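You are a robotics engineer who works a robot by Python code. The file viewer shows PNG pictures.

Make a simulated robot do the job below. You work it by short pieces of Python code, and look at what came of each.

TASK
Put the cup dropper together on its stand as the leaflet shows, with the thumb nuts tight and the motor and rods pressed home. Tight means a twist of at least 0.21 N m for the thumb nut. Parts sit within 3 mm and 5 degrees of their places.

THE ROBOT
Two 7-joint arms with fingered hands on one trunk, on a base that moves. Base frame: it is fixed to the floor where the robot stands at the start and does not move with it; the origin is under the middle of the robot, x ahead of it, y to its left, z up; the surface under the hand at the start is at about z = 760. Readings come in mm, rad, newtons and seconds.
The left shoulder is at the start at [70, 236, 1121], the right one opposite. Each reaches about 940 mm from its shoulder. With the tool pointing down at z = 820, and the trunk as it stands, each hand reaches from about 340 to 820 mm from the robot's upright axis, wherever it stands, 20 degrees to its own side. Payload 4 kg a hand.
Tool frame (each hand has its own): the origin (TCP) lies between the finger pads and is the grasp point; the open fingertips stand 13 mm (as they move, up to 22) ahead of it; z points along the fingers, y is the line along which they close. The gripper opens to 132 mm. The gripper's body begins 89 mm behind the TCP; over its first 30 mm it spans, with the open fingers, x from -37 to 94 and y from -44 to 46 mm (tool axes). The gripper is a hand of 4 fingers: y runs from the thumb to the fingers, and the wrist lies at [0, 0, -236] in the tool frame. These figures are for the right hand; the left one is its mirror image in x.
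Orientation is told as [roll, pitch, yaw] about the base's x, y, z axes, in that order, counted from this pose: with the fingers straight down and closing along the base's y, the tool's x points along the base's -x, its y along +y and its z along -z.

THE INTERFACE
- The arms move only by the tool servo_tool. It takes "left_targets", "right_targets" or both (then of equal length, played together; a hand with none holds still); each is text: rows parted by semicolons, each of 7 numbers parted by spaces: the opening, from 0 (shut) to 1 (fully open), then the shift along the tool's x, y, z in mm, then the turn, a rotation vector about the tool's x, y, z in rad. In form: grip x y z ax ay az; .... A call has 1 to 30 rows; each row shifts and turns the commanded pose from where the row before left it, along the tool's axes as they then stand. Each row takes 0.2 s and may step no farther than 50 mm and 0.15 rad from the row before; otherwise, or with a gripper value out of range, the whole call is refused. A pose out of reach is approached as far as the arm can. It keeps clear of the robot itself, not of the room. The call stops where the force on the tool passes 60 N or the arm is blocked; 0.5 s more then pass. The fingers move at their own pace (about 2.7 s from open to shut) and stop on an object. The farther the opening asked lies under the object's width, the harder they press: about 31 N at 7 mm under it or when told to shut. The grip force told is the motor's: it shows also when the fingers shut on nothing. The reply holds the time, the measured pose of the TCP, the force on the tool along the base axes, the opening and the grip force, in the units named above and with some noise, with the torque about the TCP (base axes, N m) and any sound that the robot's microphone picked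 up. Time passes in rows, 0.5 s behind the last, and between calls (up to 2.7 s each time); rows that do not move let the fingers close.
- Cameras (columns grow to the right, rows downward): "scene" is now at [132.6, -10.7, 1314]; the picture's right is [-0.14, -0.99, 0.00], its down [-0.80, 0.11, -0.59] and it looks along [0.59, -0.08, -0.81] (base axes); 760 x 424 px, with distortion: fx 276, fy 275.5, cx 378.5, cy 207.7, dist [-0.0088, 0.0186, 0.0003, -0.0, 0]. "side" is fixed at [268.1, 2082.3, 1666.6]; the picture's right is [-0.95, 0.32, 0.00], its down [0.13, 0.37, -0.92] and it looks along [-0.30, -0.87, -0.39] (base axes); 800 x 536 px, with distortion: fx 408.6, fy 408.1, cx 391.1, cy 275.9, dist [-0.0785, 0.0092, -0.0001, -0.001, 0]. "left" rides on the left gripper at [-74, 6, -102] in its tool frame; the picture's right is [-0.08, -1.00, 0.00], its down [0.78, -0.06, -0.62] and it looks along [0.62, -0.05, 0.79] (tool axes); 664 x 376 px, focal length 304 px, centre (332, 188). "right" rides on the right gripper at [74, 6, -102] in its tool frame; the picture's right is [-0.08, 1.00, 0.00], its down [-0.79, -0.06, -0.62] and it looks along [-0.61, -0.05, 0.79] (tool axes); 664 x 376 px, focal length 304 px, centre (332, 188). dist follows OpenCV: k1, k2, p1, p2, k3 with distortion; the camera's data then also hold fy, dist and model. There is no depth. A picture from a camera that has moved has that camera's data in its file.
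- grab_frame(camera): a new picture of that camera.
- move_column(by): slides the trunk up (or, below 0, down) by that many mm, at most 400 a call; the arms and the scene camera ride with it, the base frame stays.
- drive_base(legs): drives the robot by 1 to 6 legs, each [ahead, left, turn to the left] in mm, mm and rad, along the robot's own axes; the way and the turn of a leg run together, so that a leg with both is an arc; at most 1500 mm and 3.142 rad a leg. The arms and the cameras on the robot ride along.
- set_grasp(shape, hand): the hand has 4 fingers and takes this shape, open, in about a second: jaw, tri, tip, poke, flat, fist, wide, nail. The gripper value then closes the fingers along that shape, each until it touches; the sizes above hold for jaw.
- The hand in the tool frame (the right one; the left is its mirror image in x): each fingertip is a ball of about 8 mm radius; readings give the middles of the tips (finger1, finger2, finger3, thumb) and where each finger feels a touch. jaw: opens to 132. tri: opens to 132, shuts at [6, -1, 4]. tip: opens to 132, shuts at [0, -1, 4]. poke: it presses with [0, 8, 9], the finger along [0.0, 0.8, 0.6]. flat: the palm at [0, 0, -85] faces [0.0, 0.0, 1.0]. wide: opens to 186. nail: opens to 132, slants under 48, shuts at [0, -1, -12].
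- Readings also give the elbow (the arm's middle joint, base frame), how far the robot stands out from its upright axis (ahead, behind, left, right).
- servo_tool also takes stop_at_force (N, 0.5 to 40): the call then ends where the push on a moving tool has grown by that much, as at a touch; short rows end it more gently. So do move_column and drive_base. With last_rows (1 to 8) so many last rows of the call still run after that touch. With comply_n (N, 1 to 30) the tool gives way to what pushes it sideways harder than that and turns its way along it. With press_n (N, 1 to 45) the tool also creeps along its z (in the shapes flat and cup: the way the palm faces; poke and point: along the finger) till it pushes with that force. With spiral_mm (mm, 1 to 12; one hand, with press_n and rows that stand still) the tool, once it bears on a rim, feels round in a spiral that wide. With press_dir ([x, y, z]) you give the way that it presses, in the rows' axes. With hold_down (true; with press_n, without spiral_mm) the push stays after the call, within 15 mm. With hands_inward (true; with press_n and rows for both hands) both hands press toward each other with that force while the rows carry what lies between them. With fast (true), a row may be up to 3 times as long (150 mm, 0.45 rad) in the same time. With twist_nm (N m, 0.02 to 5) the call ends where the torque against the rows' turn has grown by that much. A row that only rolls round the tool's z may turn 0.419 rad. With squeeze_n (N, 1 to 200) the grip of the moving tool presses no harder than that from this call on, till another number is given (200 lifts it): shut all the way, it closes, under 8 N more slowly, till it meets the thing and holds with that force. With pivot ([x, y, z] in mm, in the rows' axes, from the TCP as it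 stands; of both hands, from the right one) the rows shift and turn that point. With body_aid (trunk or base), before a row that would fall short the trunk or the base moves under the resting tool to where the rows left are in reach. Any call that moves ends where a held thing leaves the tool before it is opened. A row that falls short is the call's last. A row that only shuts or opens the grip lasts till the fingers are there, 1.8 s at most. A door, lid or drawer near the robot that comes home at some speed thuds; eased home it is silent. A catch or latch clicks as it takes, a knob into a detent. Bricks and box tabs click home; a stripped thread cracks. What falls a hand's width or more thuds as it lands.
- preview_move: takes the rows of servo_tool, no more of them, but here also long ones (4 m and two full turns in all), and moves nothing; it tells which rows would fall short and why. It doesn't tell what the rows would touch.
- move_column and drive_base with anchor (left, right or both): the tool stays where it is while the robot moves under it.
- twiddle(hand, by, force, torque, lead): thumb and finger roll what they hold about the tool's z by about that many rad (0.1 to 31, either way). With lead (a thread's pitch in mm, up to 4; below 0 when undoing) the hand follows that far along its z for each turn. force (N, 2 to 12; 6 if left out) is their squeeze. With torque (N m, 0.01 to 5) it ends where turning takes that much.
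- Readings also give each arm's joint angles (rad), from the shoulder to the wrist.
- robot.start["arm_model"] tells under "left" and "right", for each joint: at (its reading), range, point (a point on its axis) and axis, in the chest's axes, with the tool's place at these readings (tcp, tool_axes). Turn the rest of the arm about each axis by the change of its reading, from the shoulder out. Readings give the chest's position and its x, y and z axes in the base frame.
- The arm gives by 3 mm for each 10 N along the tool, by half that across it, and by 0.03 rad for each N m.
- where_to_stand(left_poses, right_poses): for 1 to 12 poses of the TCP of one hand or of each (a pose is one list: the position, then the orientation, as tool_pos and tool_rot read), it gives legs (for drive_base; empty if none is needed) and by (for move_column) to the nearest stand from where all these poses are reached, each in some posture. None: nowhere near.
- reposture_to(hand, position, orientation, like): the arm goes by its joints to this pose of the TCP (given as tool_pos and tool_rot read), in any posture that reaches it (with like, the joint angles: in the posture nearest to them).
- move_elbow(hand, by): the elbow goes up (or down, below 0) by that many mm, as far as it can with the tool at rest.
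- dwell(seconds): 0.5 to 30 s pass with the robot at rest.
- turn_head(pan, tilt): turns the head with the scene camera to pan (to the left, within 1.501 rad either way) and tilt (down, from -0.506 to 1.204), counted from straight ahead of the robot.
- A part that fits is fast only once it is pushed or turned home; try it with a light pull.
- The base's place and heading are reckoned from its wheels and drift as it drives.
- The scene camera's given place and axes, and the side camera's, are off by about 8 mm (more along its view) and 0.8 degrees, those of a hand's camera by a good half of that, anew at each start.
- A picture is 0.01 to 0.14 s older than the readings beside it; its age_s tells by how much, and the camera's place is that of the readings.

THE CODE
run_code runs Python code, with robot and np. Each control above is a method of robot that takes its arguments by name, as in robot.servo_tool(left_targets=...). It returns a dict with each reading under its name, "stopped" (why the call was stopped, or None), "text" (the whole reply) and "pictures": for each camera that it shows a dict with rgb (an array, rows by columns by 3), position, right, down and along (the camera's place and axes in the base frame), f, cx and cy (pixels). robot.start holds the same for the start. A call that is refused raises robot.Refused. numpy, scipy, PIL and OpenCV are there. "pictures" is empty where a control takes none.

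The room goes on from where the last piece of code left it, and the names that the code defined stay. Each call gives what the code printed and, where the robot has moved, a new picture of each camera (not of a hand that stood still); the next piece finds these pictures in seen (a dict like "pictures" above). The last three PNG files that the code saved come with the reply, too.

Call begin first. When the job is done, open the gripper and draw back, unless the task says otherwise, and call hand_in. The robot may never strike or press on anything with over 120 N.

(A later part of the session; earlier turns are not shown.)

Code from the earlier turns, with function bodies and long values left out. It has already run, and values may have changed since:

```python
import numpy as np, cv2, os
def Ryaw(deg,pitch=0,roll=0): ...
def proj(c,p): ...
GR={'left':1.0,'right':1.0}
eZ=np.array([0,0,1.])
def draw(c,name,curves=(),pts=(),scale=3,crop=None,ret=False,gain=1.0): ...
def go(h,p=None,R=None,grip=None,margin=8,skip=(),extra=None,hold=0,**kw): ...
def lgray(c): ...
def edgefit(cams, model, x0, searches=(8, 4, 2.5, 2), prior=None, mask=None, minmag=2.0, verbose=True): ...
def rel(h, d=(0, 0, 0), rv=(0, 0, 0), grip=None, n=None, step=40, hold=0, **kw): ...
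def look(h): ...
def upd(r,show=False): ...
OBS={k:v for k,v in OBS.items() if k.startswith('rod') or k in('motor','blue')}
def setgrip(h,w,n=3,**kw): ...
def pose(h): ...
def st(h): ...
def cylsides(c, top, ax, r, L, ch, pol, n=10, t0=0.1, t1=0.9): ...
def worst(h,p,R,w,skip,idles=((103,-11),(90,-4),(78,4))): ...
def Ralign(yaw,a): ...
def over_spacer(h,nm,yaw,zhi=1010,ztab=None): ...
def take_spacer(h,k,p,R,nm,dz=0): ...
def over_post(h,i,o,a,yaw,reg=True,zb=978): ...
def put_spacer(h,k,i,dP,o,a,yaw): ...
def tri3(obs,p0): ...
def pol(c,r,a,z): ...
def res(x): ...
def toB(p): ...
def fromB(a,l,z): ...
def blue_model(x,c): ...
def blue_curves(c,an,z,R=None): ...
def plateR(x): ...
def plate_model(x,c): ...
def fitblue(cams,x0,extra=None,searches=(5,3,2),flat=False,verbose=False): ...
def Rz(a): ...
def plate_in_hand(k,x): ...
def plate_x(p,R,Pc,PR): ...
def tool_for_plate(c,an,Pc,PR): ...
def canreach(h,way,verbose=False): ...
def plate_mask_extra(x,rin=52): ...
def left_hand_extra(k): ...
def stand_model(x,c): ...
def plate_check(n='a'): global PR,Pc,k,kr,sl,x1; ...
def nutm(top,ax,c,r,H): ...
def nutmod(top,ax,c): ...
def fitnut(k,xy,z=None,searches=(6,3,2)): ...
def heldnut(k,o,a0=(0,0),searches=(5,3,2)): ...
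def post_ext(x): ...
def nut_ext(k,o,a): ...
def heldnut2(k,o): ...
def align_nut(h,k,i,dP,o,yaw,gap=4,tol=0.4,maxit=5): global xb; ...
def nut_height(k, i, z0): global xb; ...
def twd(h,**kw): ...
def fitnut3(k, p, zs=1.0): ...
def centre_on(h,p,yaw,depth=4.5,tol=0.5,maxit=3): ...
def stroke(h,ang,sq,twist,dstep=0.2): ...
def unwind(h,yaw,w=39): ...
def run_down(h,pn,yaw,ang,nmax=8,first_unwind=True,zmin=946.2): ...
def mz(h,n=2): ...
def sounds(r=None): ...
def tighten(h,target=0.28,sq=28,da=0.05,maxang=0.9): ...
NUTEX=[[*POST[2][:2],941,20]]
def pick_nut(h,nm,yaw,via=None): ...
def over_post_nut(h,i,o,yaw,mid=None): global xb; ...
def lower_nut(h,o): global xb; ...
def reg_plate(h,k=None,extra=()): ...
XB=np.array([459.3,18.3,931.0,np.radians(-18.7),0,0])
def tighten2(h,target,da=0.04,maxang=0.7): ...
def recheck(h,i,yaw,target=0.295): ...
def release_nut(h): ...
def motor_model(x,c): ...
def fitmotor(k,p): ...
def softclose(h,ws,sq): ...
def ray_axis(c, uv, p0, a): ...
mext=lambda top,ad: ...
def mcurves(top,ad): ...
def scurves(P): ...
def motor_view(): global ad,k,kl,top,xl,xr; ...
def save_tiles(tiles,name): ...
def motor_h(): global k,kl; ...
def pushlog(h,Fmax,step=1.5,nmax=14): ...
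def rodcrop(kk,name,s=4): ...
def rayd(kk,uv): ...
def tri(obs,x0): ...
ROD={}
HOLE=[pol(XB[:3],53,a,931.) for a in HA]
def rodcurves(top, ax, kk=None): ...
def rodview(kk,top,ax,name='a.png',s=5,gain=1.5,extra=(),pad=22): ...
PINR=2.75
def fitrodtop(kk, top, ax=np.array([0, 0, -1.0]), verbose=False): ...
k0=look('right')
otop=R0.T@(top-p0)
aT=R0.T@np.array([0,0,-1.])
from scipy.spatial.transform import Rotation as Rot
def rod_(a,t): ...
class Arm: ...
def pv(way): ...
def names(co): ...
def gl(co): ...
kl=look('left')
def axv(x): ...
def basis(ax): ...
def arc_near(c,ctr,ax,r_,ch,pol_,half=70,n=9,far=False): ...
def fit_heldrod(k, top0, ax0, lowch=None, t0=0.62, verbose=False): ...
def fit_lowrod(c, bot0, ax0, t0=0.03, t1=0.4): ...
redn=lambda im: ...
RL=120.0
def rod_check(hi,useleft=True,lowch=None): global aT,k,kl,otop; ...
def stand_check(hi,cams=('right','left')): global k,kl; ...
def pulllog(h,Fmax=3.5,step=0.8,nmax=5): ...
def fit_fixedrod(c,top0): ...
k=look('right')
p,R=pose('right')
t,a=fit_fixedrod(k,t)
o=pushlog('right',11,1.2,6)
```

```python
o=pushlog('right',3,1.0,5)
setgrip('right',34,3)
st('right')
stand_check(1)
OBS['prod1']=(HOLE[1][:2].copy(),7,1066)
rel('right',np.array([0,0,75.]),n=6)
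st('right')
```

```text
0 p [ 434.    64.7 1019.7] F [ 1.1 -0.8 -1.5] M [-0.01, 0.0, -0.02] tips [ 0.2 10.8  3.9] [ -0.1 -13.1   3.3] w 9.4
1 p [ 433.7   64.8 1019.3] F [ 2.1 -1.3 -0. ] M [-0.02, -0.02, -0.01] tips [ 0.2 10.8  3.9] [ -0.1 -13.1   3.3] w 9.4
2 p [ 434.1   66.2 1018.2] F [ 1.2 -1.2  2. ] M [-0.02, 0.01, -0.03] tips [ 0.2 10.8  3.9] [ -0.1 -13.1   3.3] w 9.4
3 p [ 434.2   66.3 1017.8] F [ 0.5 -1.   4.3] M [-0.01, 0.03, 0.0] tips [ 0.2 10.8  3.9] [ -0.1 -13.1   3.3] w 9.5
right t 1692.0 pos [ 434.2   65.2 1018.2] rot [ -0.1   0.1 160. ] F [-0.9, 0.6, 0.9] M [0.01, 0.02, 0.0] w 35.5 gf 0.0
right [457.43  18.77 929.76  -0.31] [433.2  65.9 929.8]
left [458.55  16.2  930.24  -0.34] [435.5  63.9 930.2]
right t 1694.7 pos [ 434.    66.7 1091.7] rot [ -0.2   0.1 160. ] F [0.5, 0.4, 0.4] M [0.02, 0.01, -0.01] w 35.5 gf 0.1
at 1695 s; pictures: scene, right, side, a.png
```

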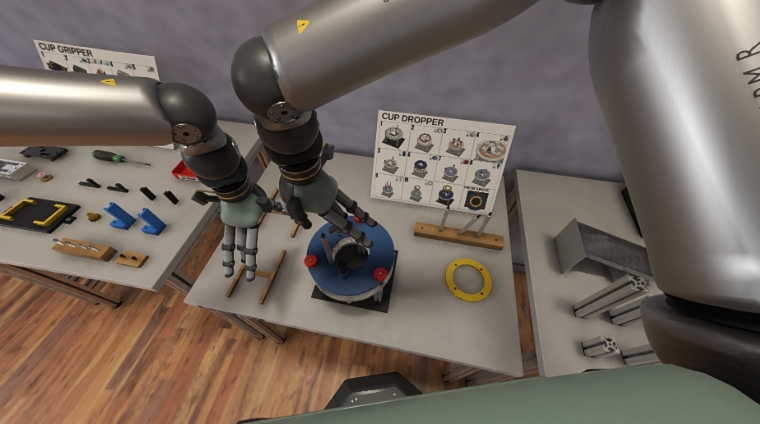

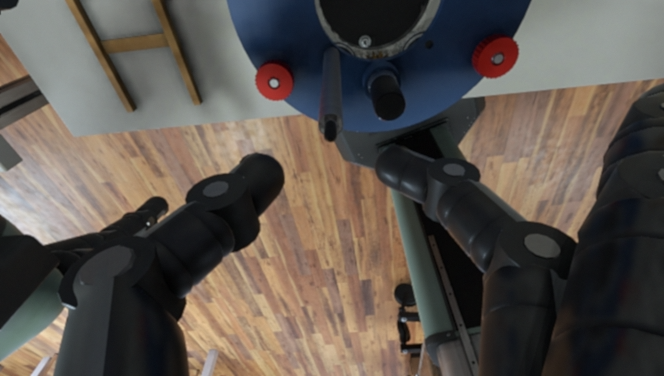

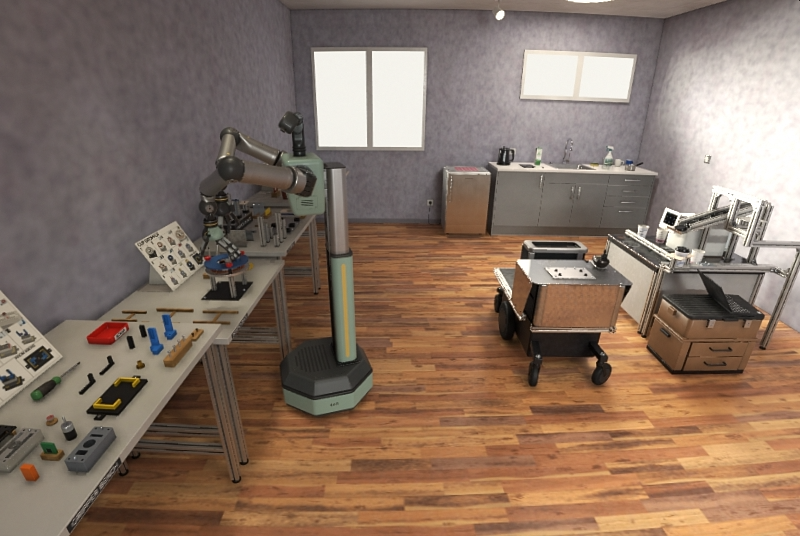

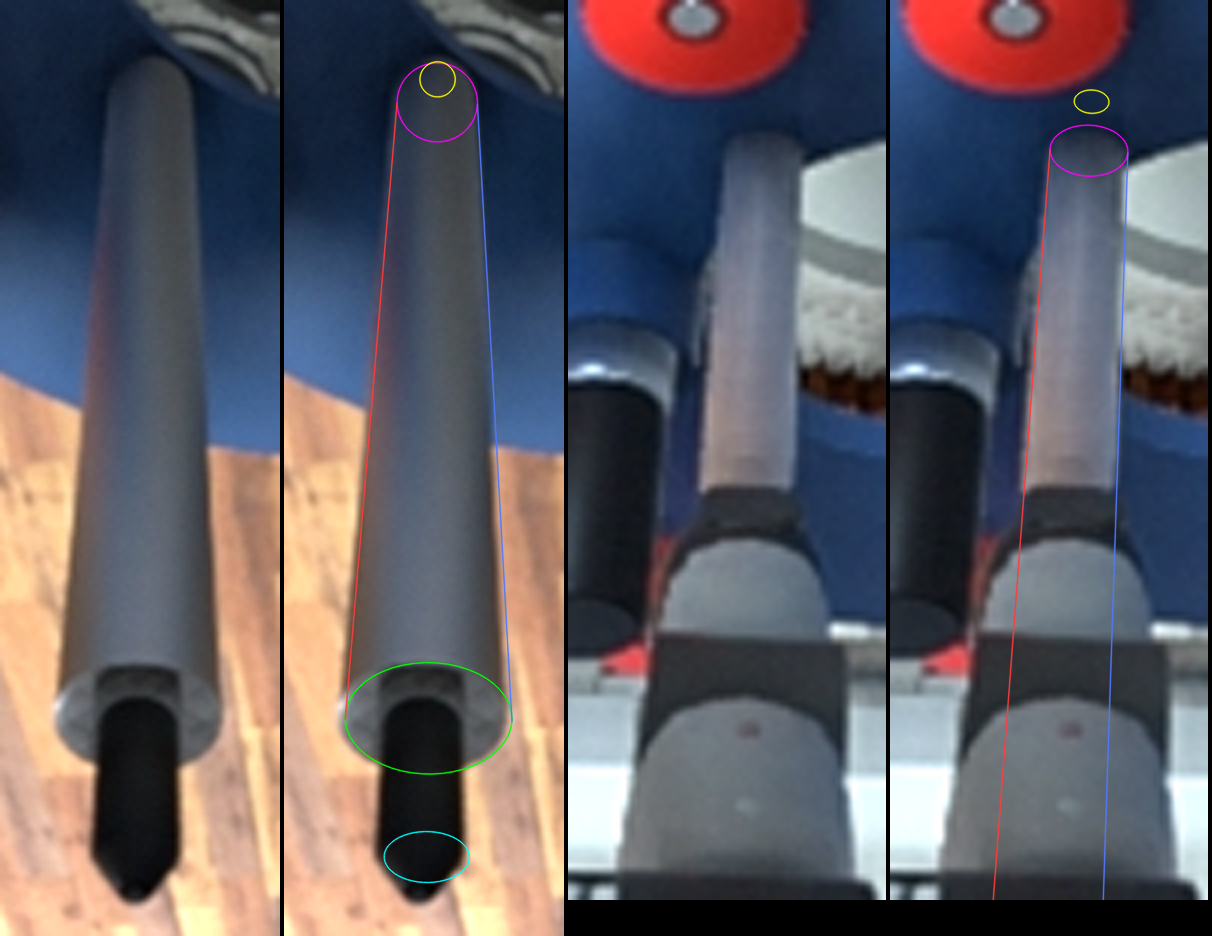

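```python
def fit_holderrod(c,top0,ax0):
    def mod(x,cc):
        t=np.array([x[0],x[1],top0[2]])
        out=cylsides(cc,t-ax0*10,ax0,PINR,10,lgray,1,8,0.0,0.55)
        out.append(arc_near(cc,t,ax0,PINR,lgray,1,60,7))
        return out
    x=edgefit([c],mod,top0[:2].copy(),(5,3,2),None,None,2.0,False)
    if isinstance(x,tuple): x=x[0]
    return np.array([x[0],x[1],top0[2]])
def approach_rod(i,yaw=70.5):
    global k,rtop
    rtop=ROD[i][1].copy(); rtop[2]=905.4
    go('right',rtop+np.array([0,0,45.]),Ryaw(yaw),margin=6,hold=1)
    k=look('right'); rtop=fit_holderrod(k,rtop,-eZ); p,R=pose('right'); print('top in tool',R.T@(rtop-p))
    tg=rtop+np.array([0,0,-32.])
    print('clear',worst('right',tg,R,36,skip=('rod%d'%i,)))
    rel('right',np.array([tg[0]-p[0],tg[1]-p[1],-25]),n=3,stop_at_force=3)
    p,R=pose('right'); rel('right',tg-p,n=6,stop_at_force=3,hold=1)
    k=look('right'); rtop=fit_holderrod(k,rtop,-eZ); p,R=pose('right'); print('top in tool',R.T@(rtop-p))
    st('right'); rodview(k,rtop,-eZ,s=4,pad=30)
go('right',np.array([480,-100,1100.]),Ryaw(115))
go('right',ROD[2][1]+np.array([0,0,110.]),Ryaw(70.5))
approach_rod(2)
```

```text
top in tool [ 1.75  0.   44.11]
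clear (18.3, 'rod1b')
top in tool [  2.43  -1.22 -32.39]
right t 1705.6 pos [ 537.2 -372.9  873. ] rot [-0.4  0.2 70.3] F [-1.7, -0.2, -0.2] M [-0.02, 0.0, 0.01] w 35.6 gf 0.0
(268, 47, 371, 312)
at 1706 s; pictures: scene, right, side, a.png
```

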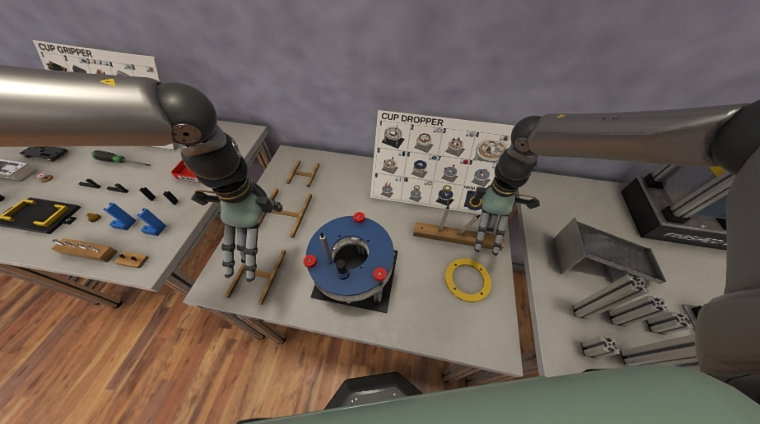

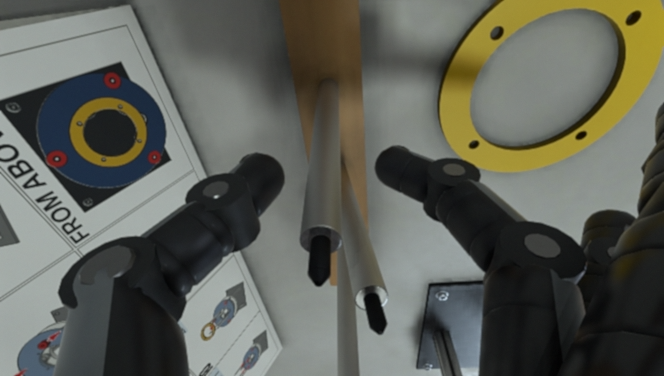

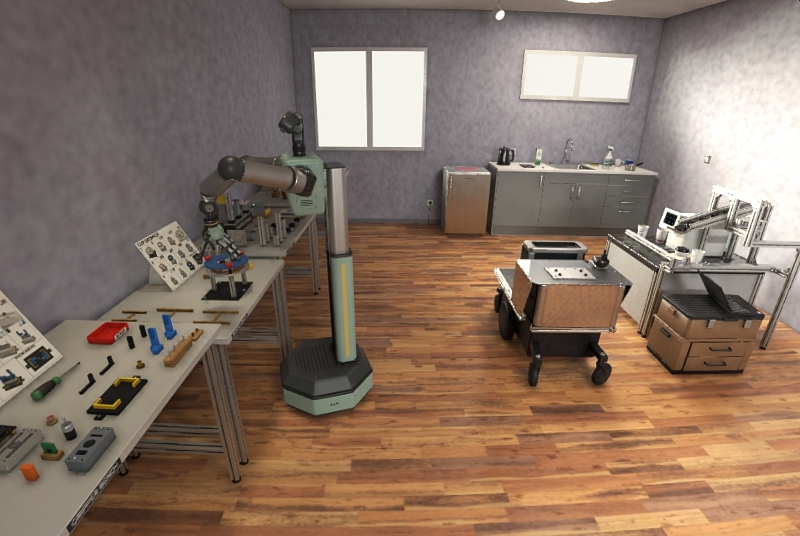

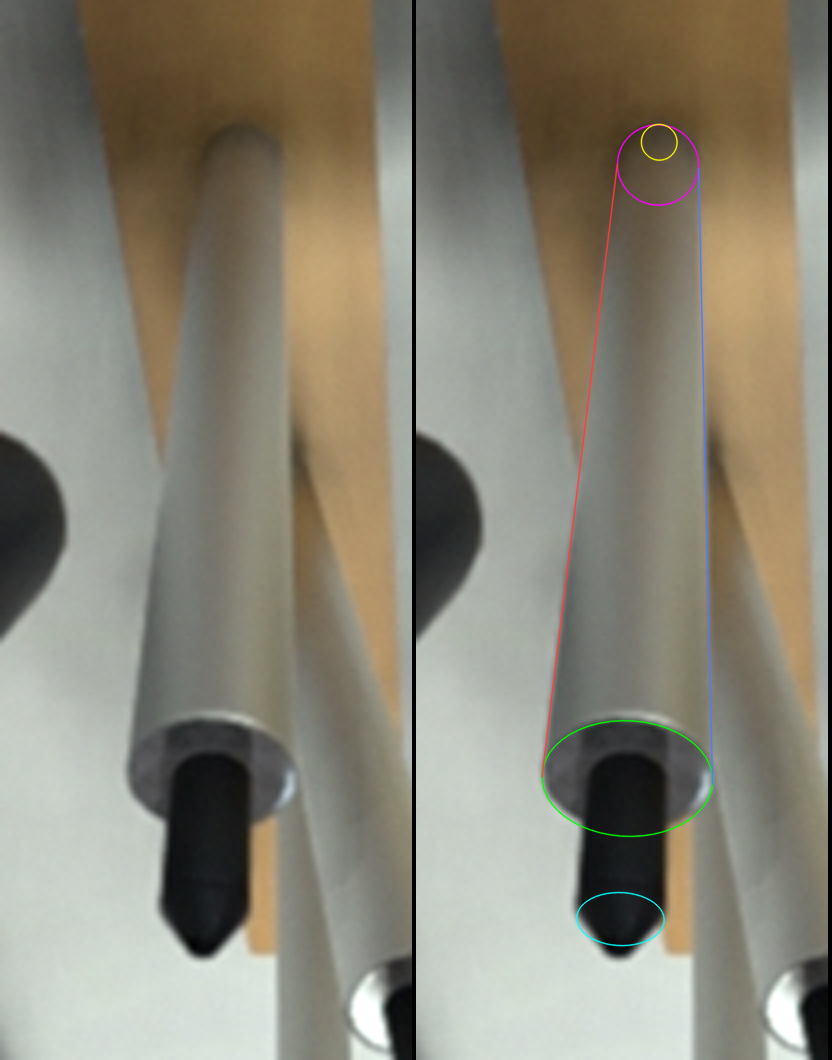

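```python
def pintip(c,guess):
    # picture row and column of the black pin's point, near the guessed 3D point
    im=lgray(c['rgb']) if False else c['rgb'].astype(float).mean(2)
    uv=proj(c,guess); x0,y0=int(round(uv[0])),int(round(uv[1]))
    sub=im[y0-22:y0+14,x0-14:x0+15]
    import scipy.ndimage as ndi
    big=ndi.zoom(sub,4,order=1); lo=np.percentile(big,5); hi_=np.percentile(big[-24:],50)
    msk=big<(lo+hi_)/2
    lab,n=ndi.label(msk); l=lab[int(big.shape[0]*0.25),big.shape[1]//2]
    if l==0: l=np.argmax(np.bincount(lab[lab>0]))
    ys,xs=np.nonzero(lab==l); ym=ys.max(); sel=(ys>ym-40)&(ys<ym-8)
    f_=(sub.shape[0]-1)/(big.shape[0]-1); g_=(sub.shape[1]-1)/(big.shape[1]-1)
    return np.array([x0-14+xs[sel].mean()*g_,y0-22+ym*f_])
p,R=pose('right')
print('first rod ref',pintip(k0,ROD[3][1]+eZ*15),proj(k0,ROD[3][1]+eZ*15.))
rel('right',2.8*R[:,0]-1.4*R[:,1],n=2,hold=2)
k=look('right'); rtop=fit_holderrod(k,rtop,-eZ); p,R=pose('right'); print('top in tool',R.T@(rtop-p), pintip(k,rtop+eZ*15),proj(k,rtop+eZ*15))
st('right'); rodview(k,rtop,-eZ,s=4,pad=30)
```

```text
first rod ref [339.77 305.  ] [329.34 292.17]
top in tool [ -1.95  -0.78 -32.3 ] [322.91 296.09] [322.44 299.44]
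right t 1707.0 pos [ 536.2 -378.1  873.1] rot [-0.4  0.2 70.3] F [-0.3, 0.3, -0.8] M [0.0, -0.03, 0.01] w 35.6 gf 0.2
(273, 54, 375, 323)
at 1707 s; pictures: scene, right, side, a.png
```

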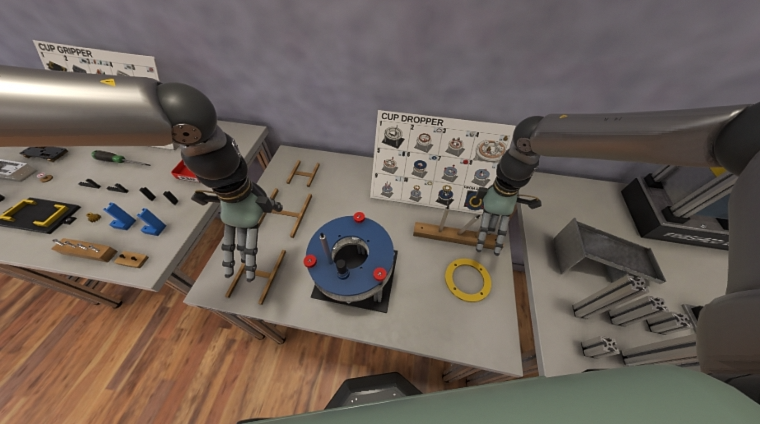

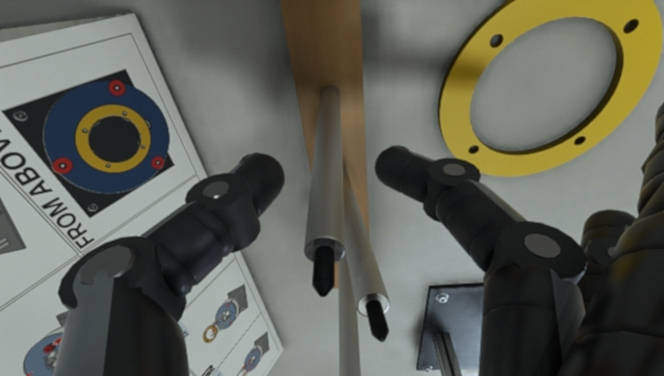

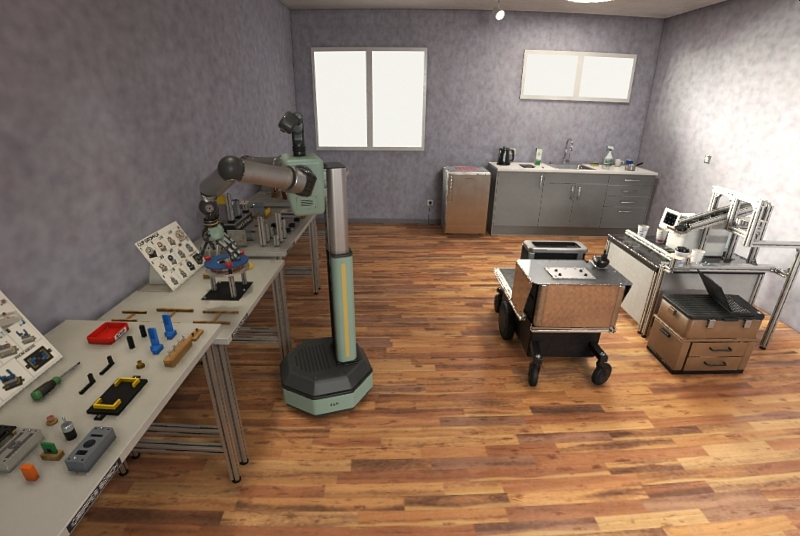

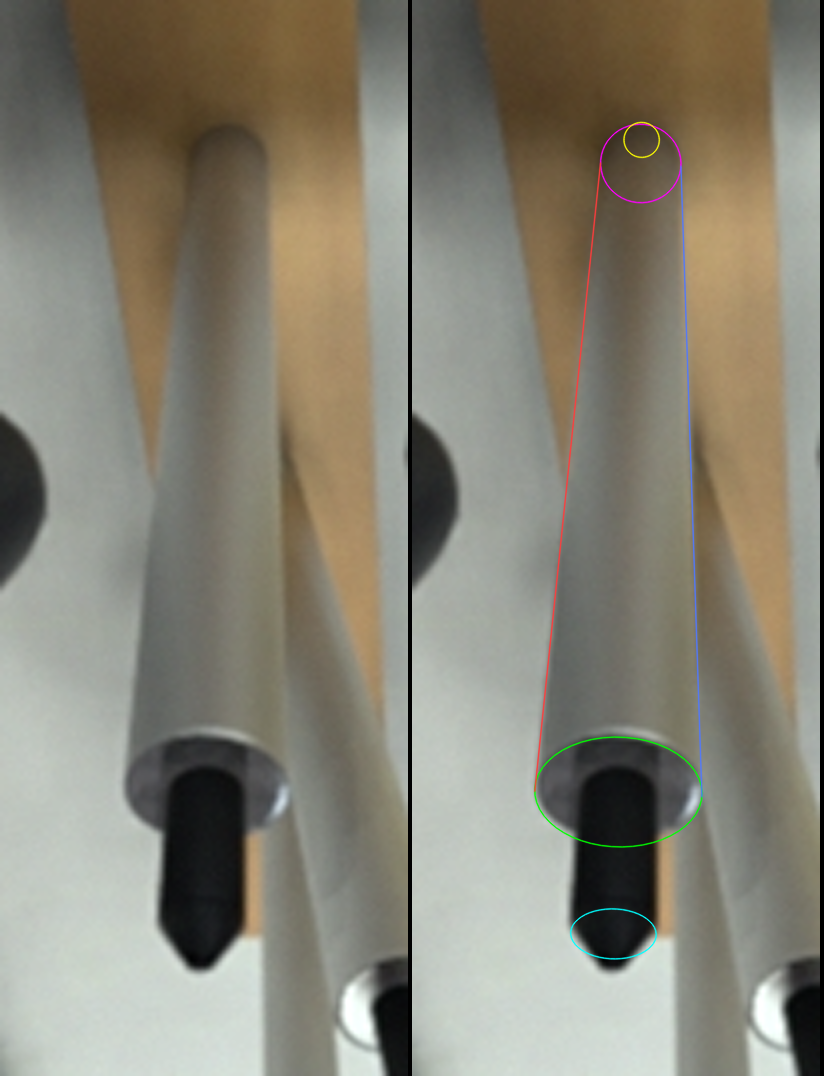

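```python
def centre_on_rod(bias=0.9,tol=0.7,n=4):
    global k,rtop
    for it in range(n+1):
        k=look('right'); rtop=fit_holderrod(k,rtop,-eZ); p,R=pose('right')
        e=R.T@(rtop-eZ*36-p)+np.array([bias,-0.2,0]); print(' err',np.round(e[:2],2))
        if np.abs(e[:2]).max()<tol or it==n: break
        rel('right',0.75*(e[0]*R[:,0]+e[1]*R[:,1]),n=1,hold=2)
    return np.abs(e[:2]).max()
def grab_rod():
    global otop,aT,k
    p_,R_=pose('right'); otop=R_.T@(rtop-p_); aT=R_.T@(-eZ)
    softclose('right',[22,14,9,3],8)
    rel('right',np.array([0,0,8.]),n=4,stop_at_force=5)
    rel('right',np.array([0,0,32.]),n=6,stop_at_force=5,hold=1)
    st('right'); k=look('right'); p,R=pose('right')
    rodview(k,p+R@otop,R@aT,s=4,pad=30)
e_=centre_on_rod()
if e_<1.0: grab_rod()
```

```text
err [-1.08 -0.66]
 err [-0.2   0.66]
right t 1713.9 pos [ 537.8 -377.3  874.9] rot [-0.4  0.2 70.3] F [-0.1, 0.9, 0.7] M [-0.01, 0.02, -0.02] w 10.7 gf 8.3
   touch [None, [-1.2, 6.3, 5.0], None, [-1.2, -6.2, 2.1]]
right t 1716.8 pos [ 537.  -378.1  913.7] rot [-0.4  0.2 70.3] F [-0.7, 0.0, -0.4] M [0.02, 0.01, -0.02] w 10.6 gf 8.2
(278, 50, 379, 312)
at 1717 s; pictures: scene, right, side, a.png
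```

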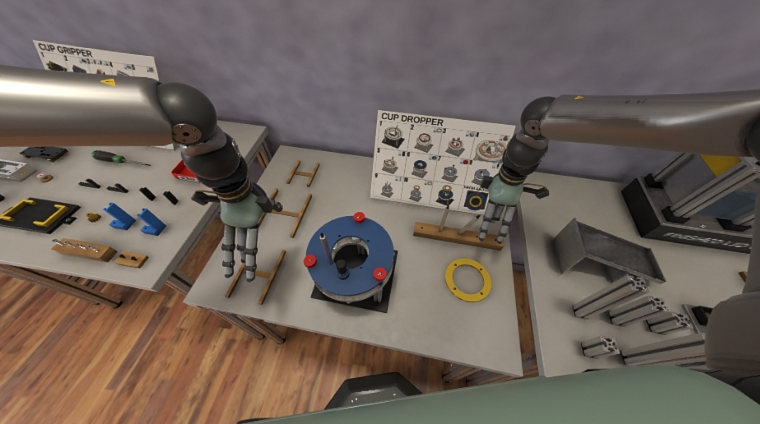

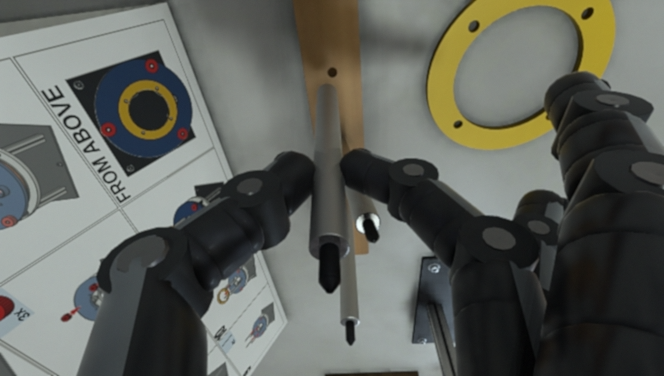

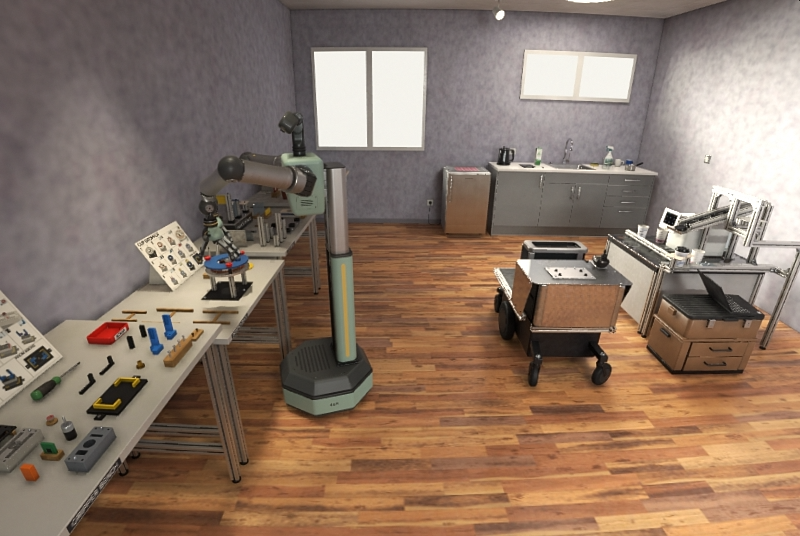

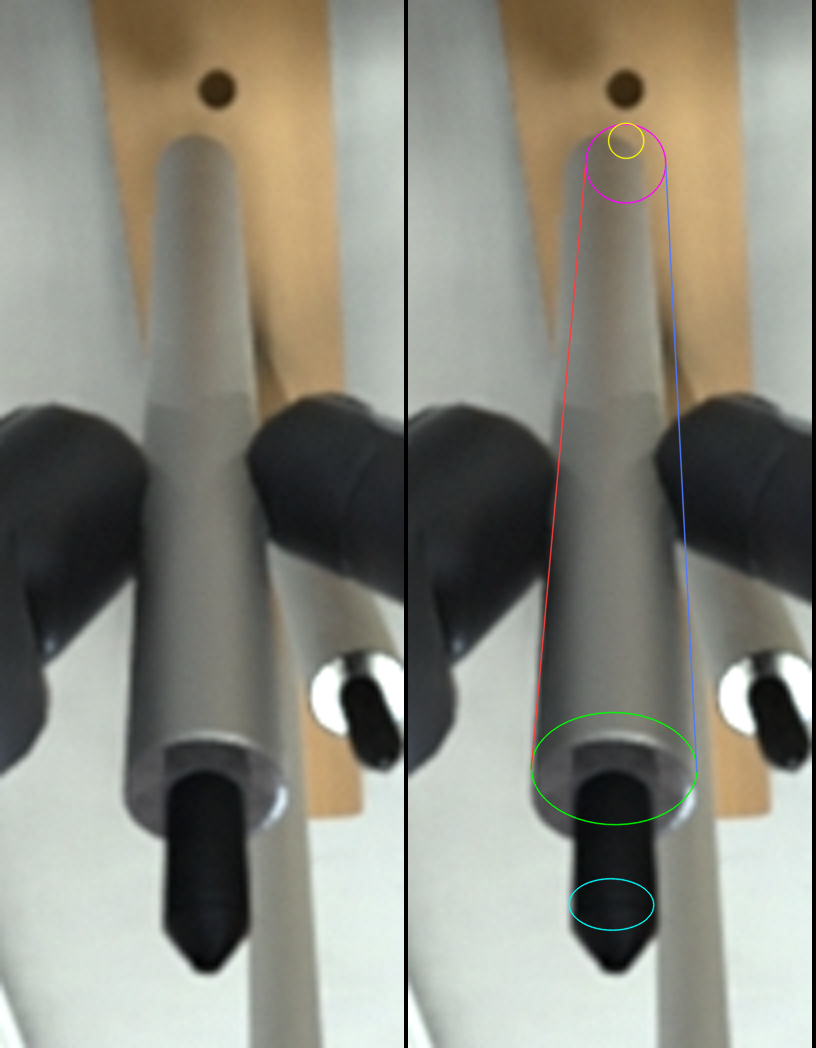

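```python
del OBS['rod2']
rel('right',np.array([0,0,150.]),n=7)
go('right',np.array([520,-130,1100.]),Ryaw(110),step=20)
go('right',np.array([*HOLE[0][:2],1100.]),Ryaw(160),step=20)
go('right',np.array([*HOLE[0][:2],1042.]),Ryaw(160),hold=1,step=20)
st('right')
go('left',np.array([551,177,1015.]),Ryaw(72))
st('left')
otop=otop+np.array([-1.5,0,0]); aT=aT+np.array([0,-0.02,0])
o=rod_check(0)
```

```text
right t 1726.6 pos [ 506.8   41.3 1039. ] rot [ -0.3  -0.1 160. ] F [0.0, 0.5, -0.6] M [0.03, 0.04, -0.02] w 10.5 gf 8.3
left t 1728.0 pos [ 550.   176.2 1012.9] rot [-0.2  0.2 72.1] F [-0.5, 0.2, -0.1] M [0.0, 0.01, 0.0] w 131.9 gf 0.0
R: otop [ -3.44   0.22 -30.47] lean(tool x,y deg) [ 0.63 -1.51] err tool x,y [ 0.14 -4.17] shoulder over plate 22.0
left picture right in tool [ 0.99 -0.12 -0.  ] px/mm at hole (zoomed) 9.7 right cam 13.7
at 1729 s; pictures: scene, right, left, side, a.png
```

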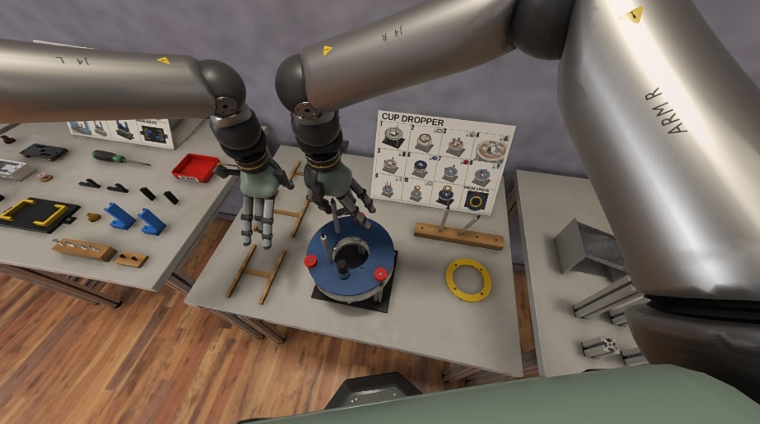

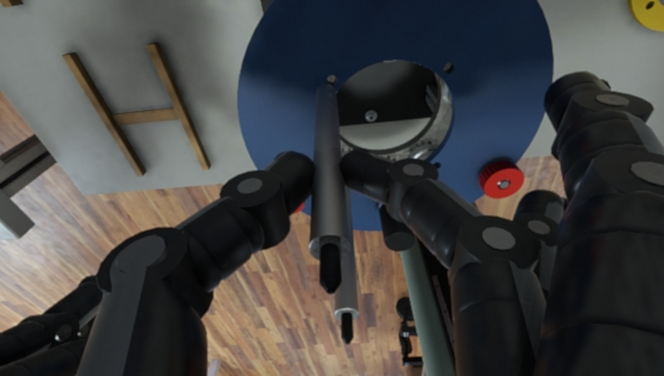

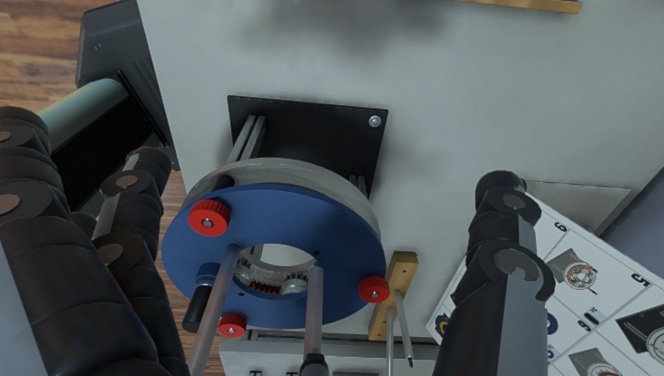

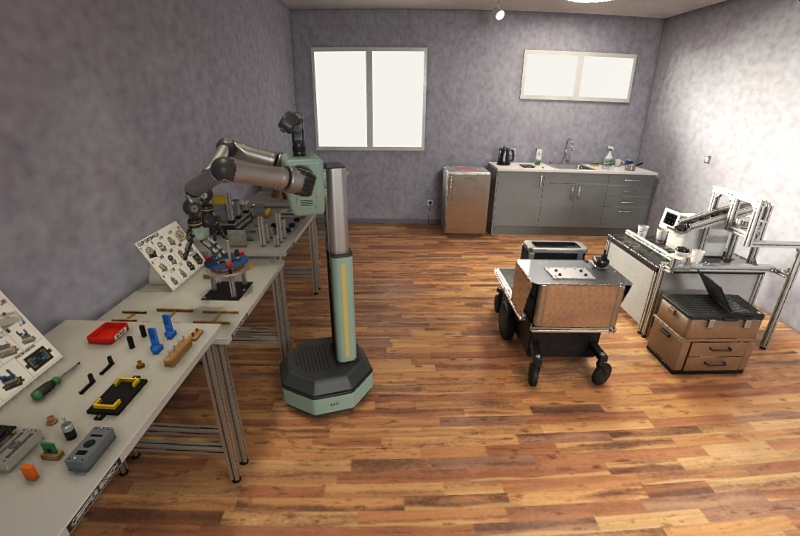

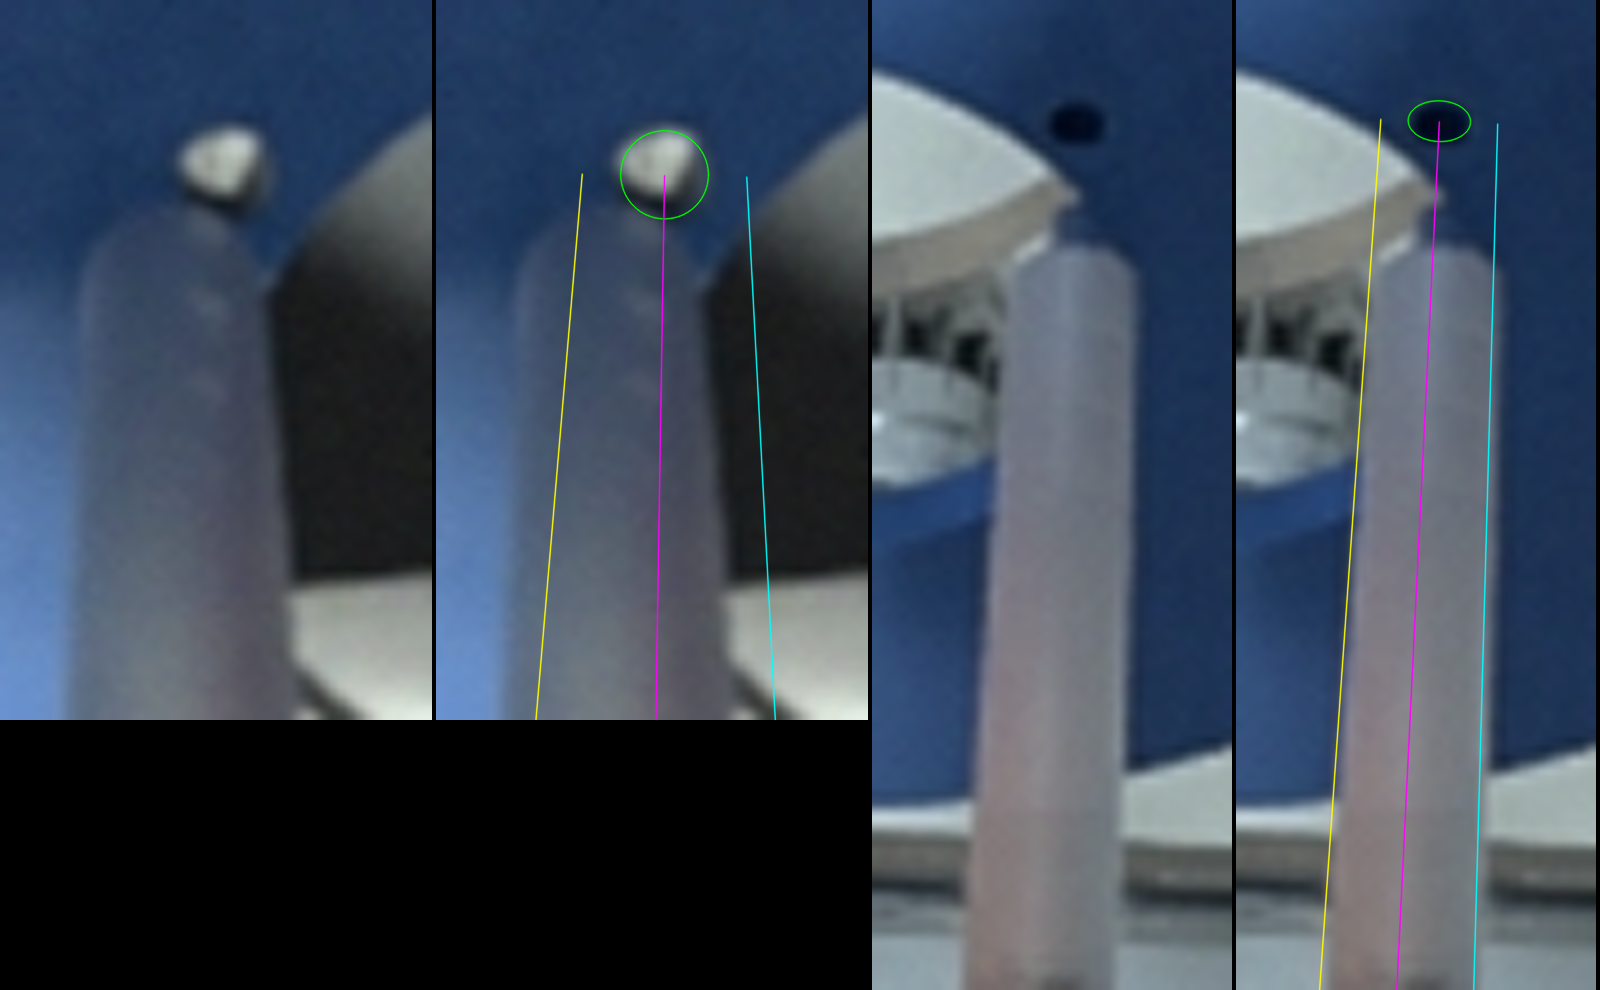

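```python
def rod_correct(o,ex,leanx,dz,yaw,ey_bias=0.):
    p,R=pose('right')
    a=o['a']-R[:,0]*(o['a']@R[:,0])+R[:,0]*np.radians(leanx); a/=np.linalg.norm(a)
    Rn=Ralign(yaw,R.T@a)
    tipT=R.T@(o['b']+9*o['a']-p)
    tipw=p+R@tipT-ex*R[:,0]-(o['e']@R[:,1]+ey_bias)*R[:,1]+eZ*dz
    pn=tipw-Rn@tipT
    d=pn-p; rv=Rot.from_matrix(Rn@R.T).as_rotvec()
    print('move',np.round(d,2),'turn',np.round(np.degrees(rv),2))
    return rel('right',d,rv,n=4,stop_at_force=2.5,hold=1)
rod_correct(o,0.2,0,-8,160,0.2)
st('right')
o=rod_check(0)
```

```text
move [-0.49 -0.75 -7.95] turn [-1.69  0.62  0.05]
right t 1730.2 pos [ 506.1   38.8 1034.1] rot [  1.5   0.2 159.9] F [-0.8, -0.6, -0.3] M [0.01, -0.03, 0.0] w 9.9 gf 7.9
R: otop [ -3.84   0.67 -30.52] lean(tool x,y deg) [ 1.98 -2.14] err tool x,y [ 2.17 -0.24] shoulder over plate 14.5
left picture right in tool [ 0.99 -0.12 -0.  ] px/mm at hole (zoomed) 9.7 right cam 14.1
at 1731 s; pictures: scene, right, side, a.png
```

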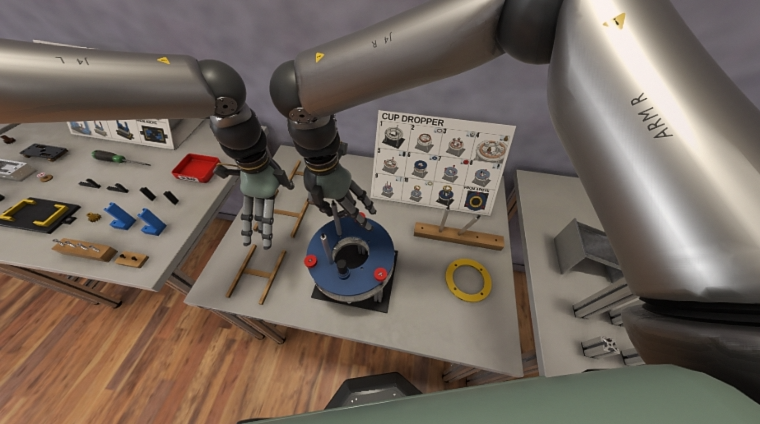

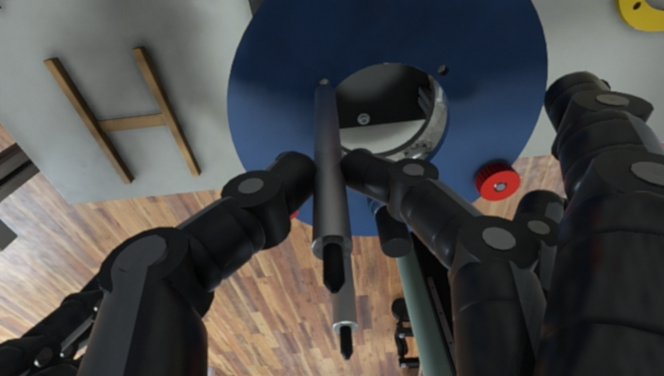

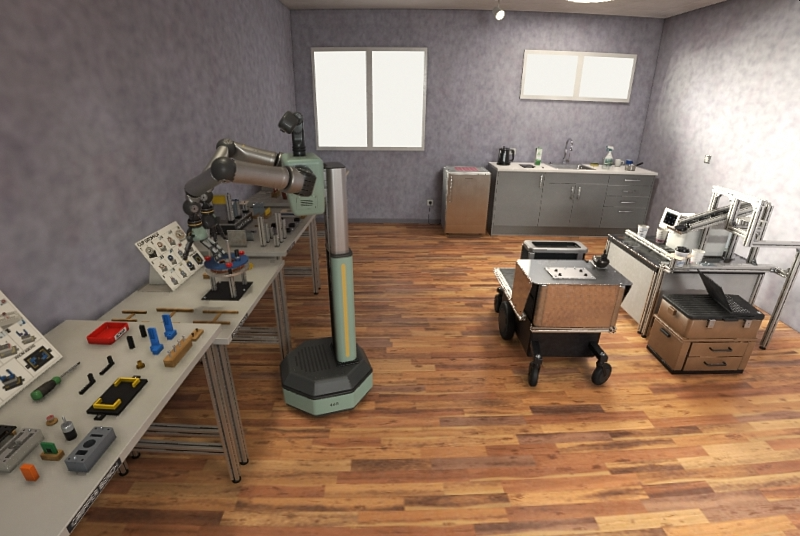

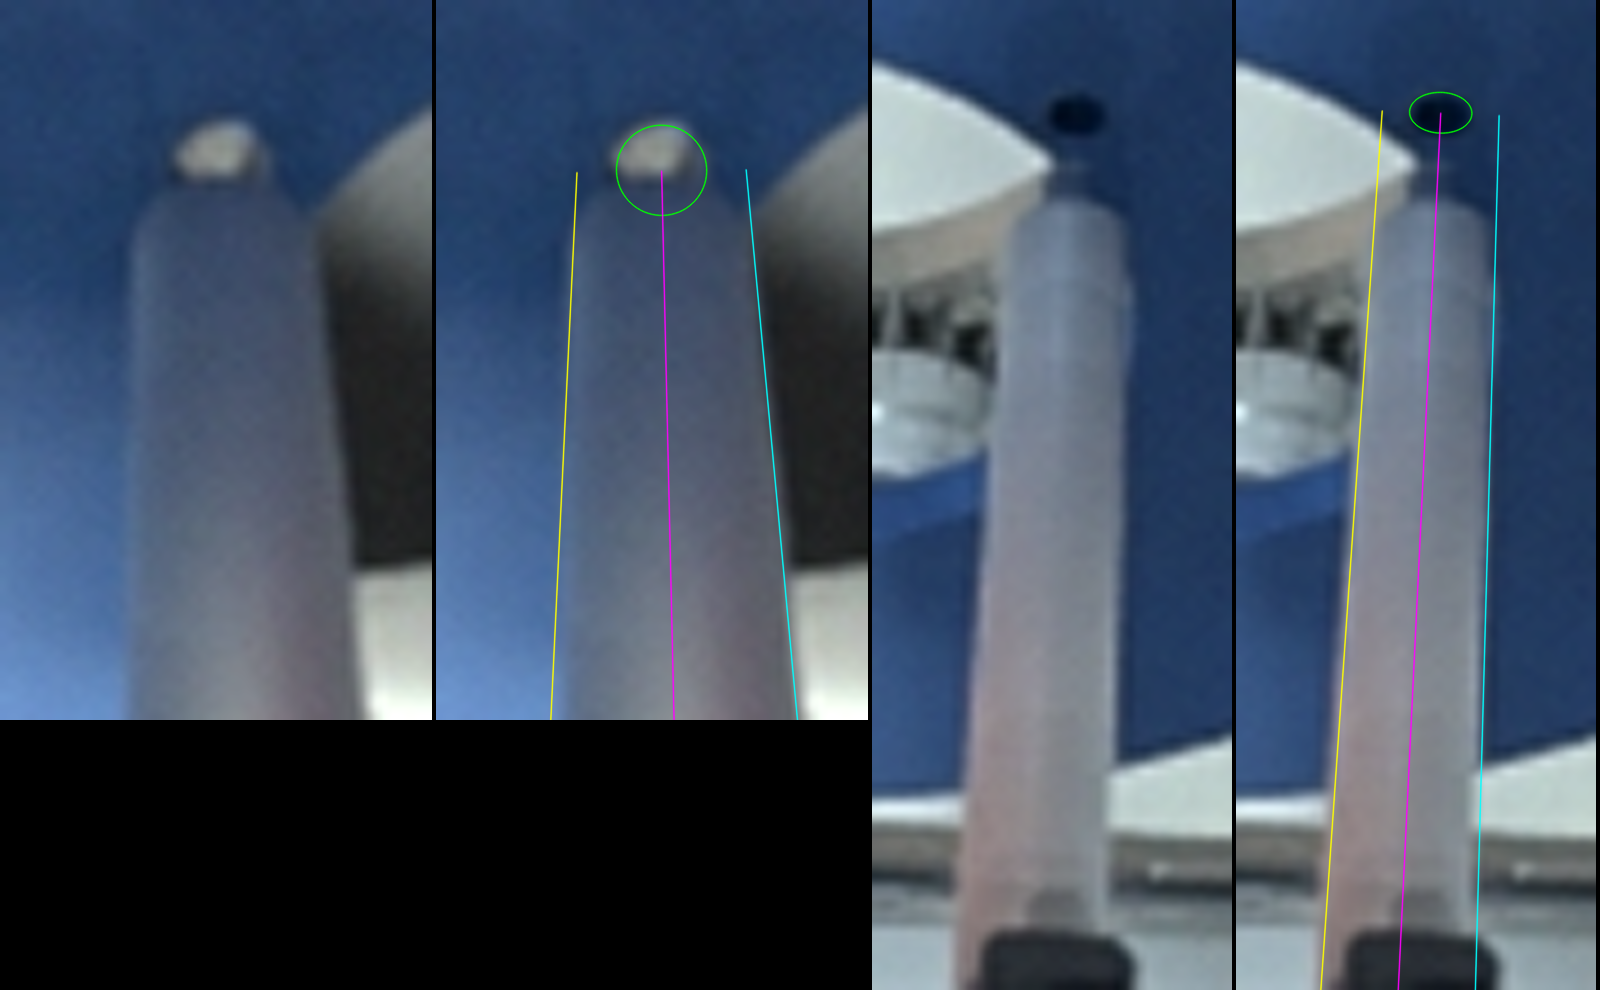

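```python
p,R=pose('right')
r=rel('right',0.7*R[:,0]+np.array([0,0,-5.]),n=4,stop_at_force=3)
st('right')
if not r['stopped']:
    r=rel('right',np.array([0,0,-13.]),n=10,stop_at_force=3.5)
st('right')
stand_check(0)
```

```text
right t 1732.4 pos [ 506.5   39.8 1029.2] rot [  1.5   0.2 159.9] F [-0.5, -0.2, -1.0] M [0.02, 0.04, 0.0] w 9.9 gf 7.8
STOPPED: stopped in row 6 (right hand): the held thing left the tool; the commanded pose is now the measured one
right t 1734.1 pos [ 507.8   39.5 1024.1] rot [  1.5   0.2 159.9] F [0.0, 0.1, 0.4] M [-0.02, -0.01, 0.0] w 2.7 gf 0.0
right [458.03  17.64 930.9   -0.32] [505.5  41.3 930.9]
left [458.3   16.42 929.48  -0.33] [505.9  39.8 929.5]
at 1735 s; pictures: scene, right, side, a.png
```

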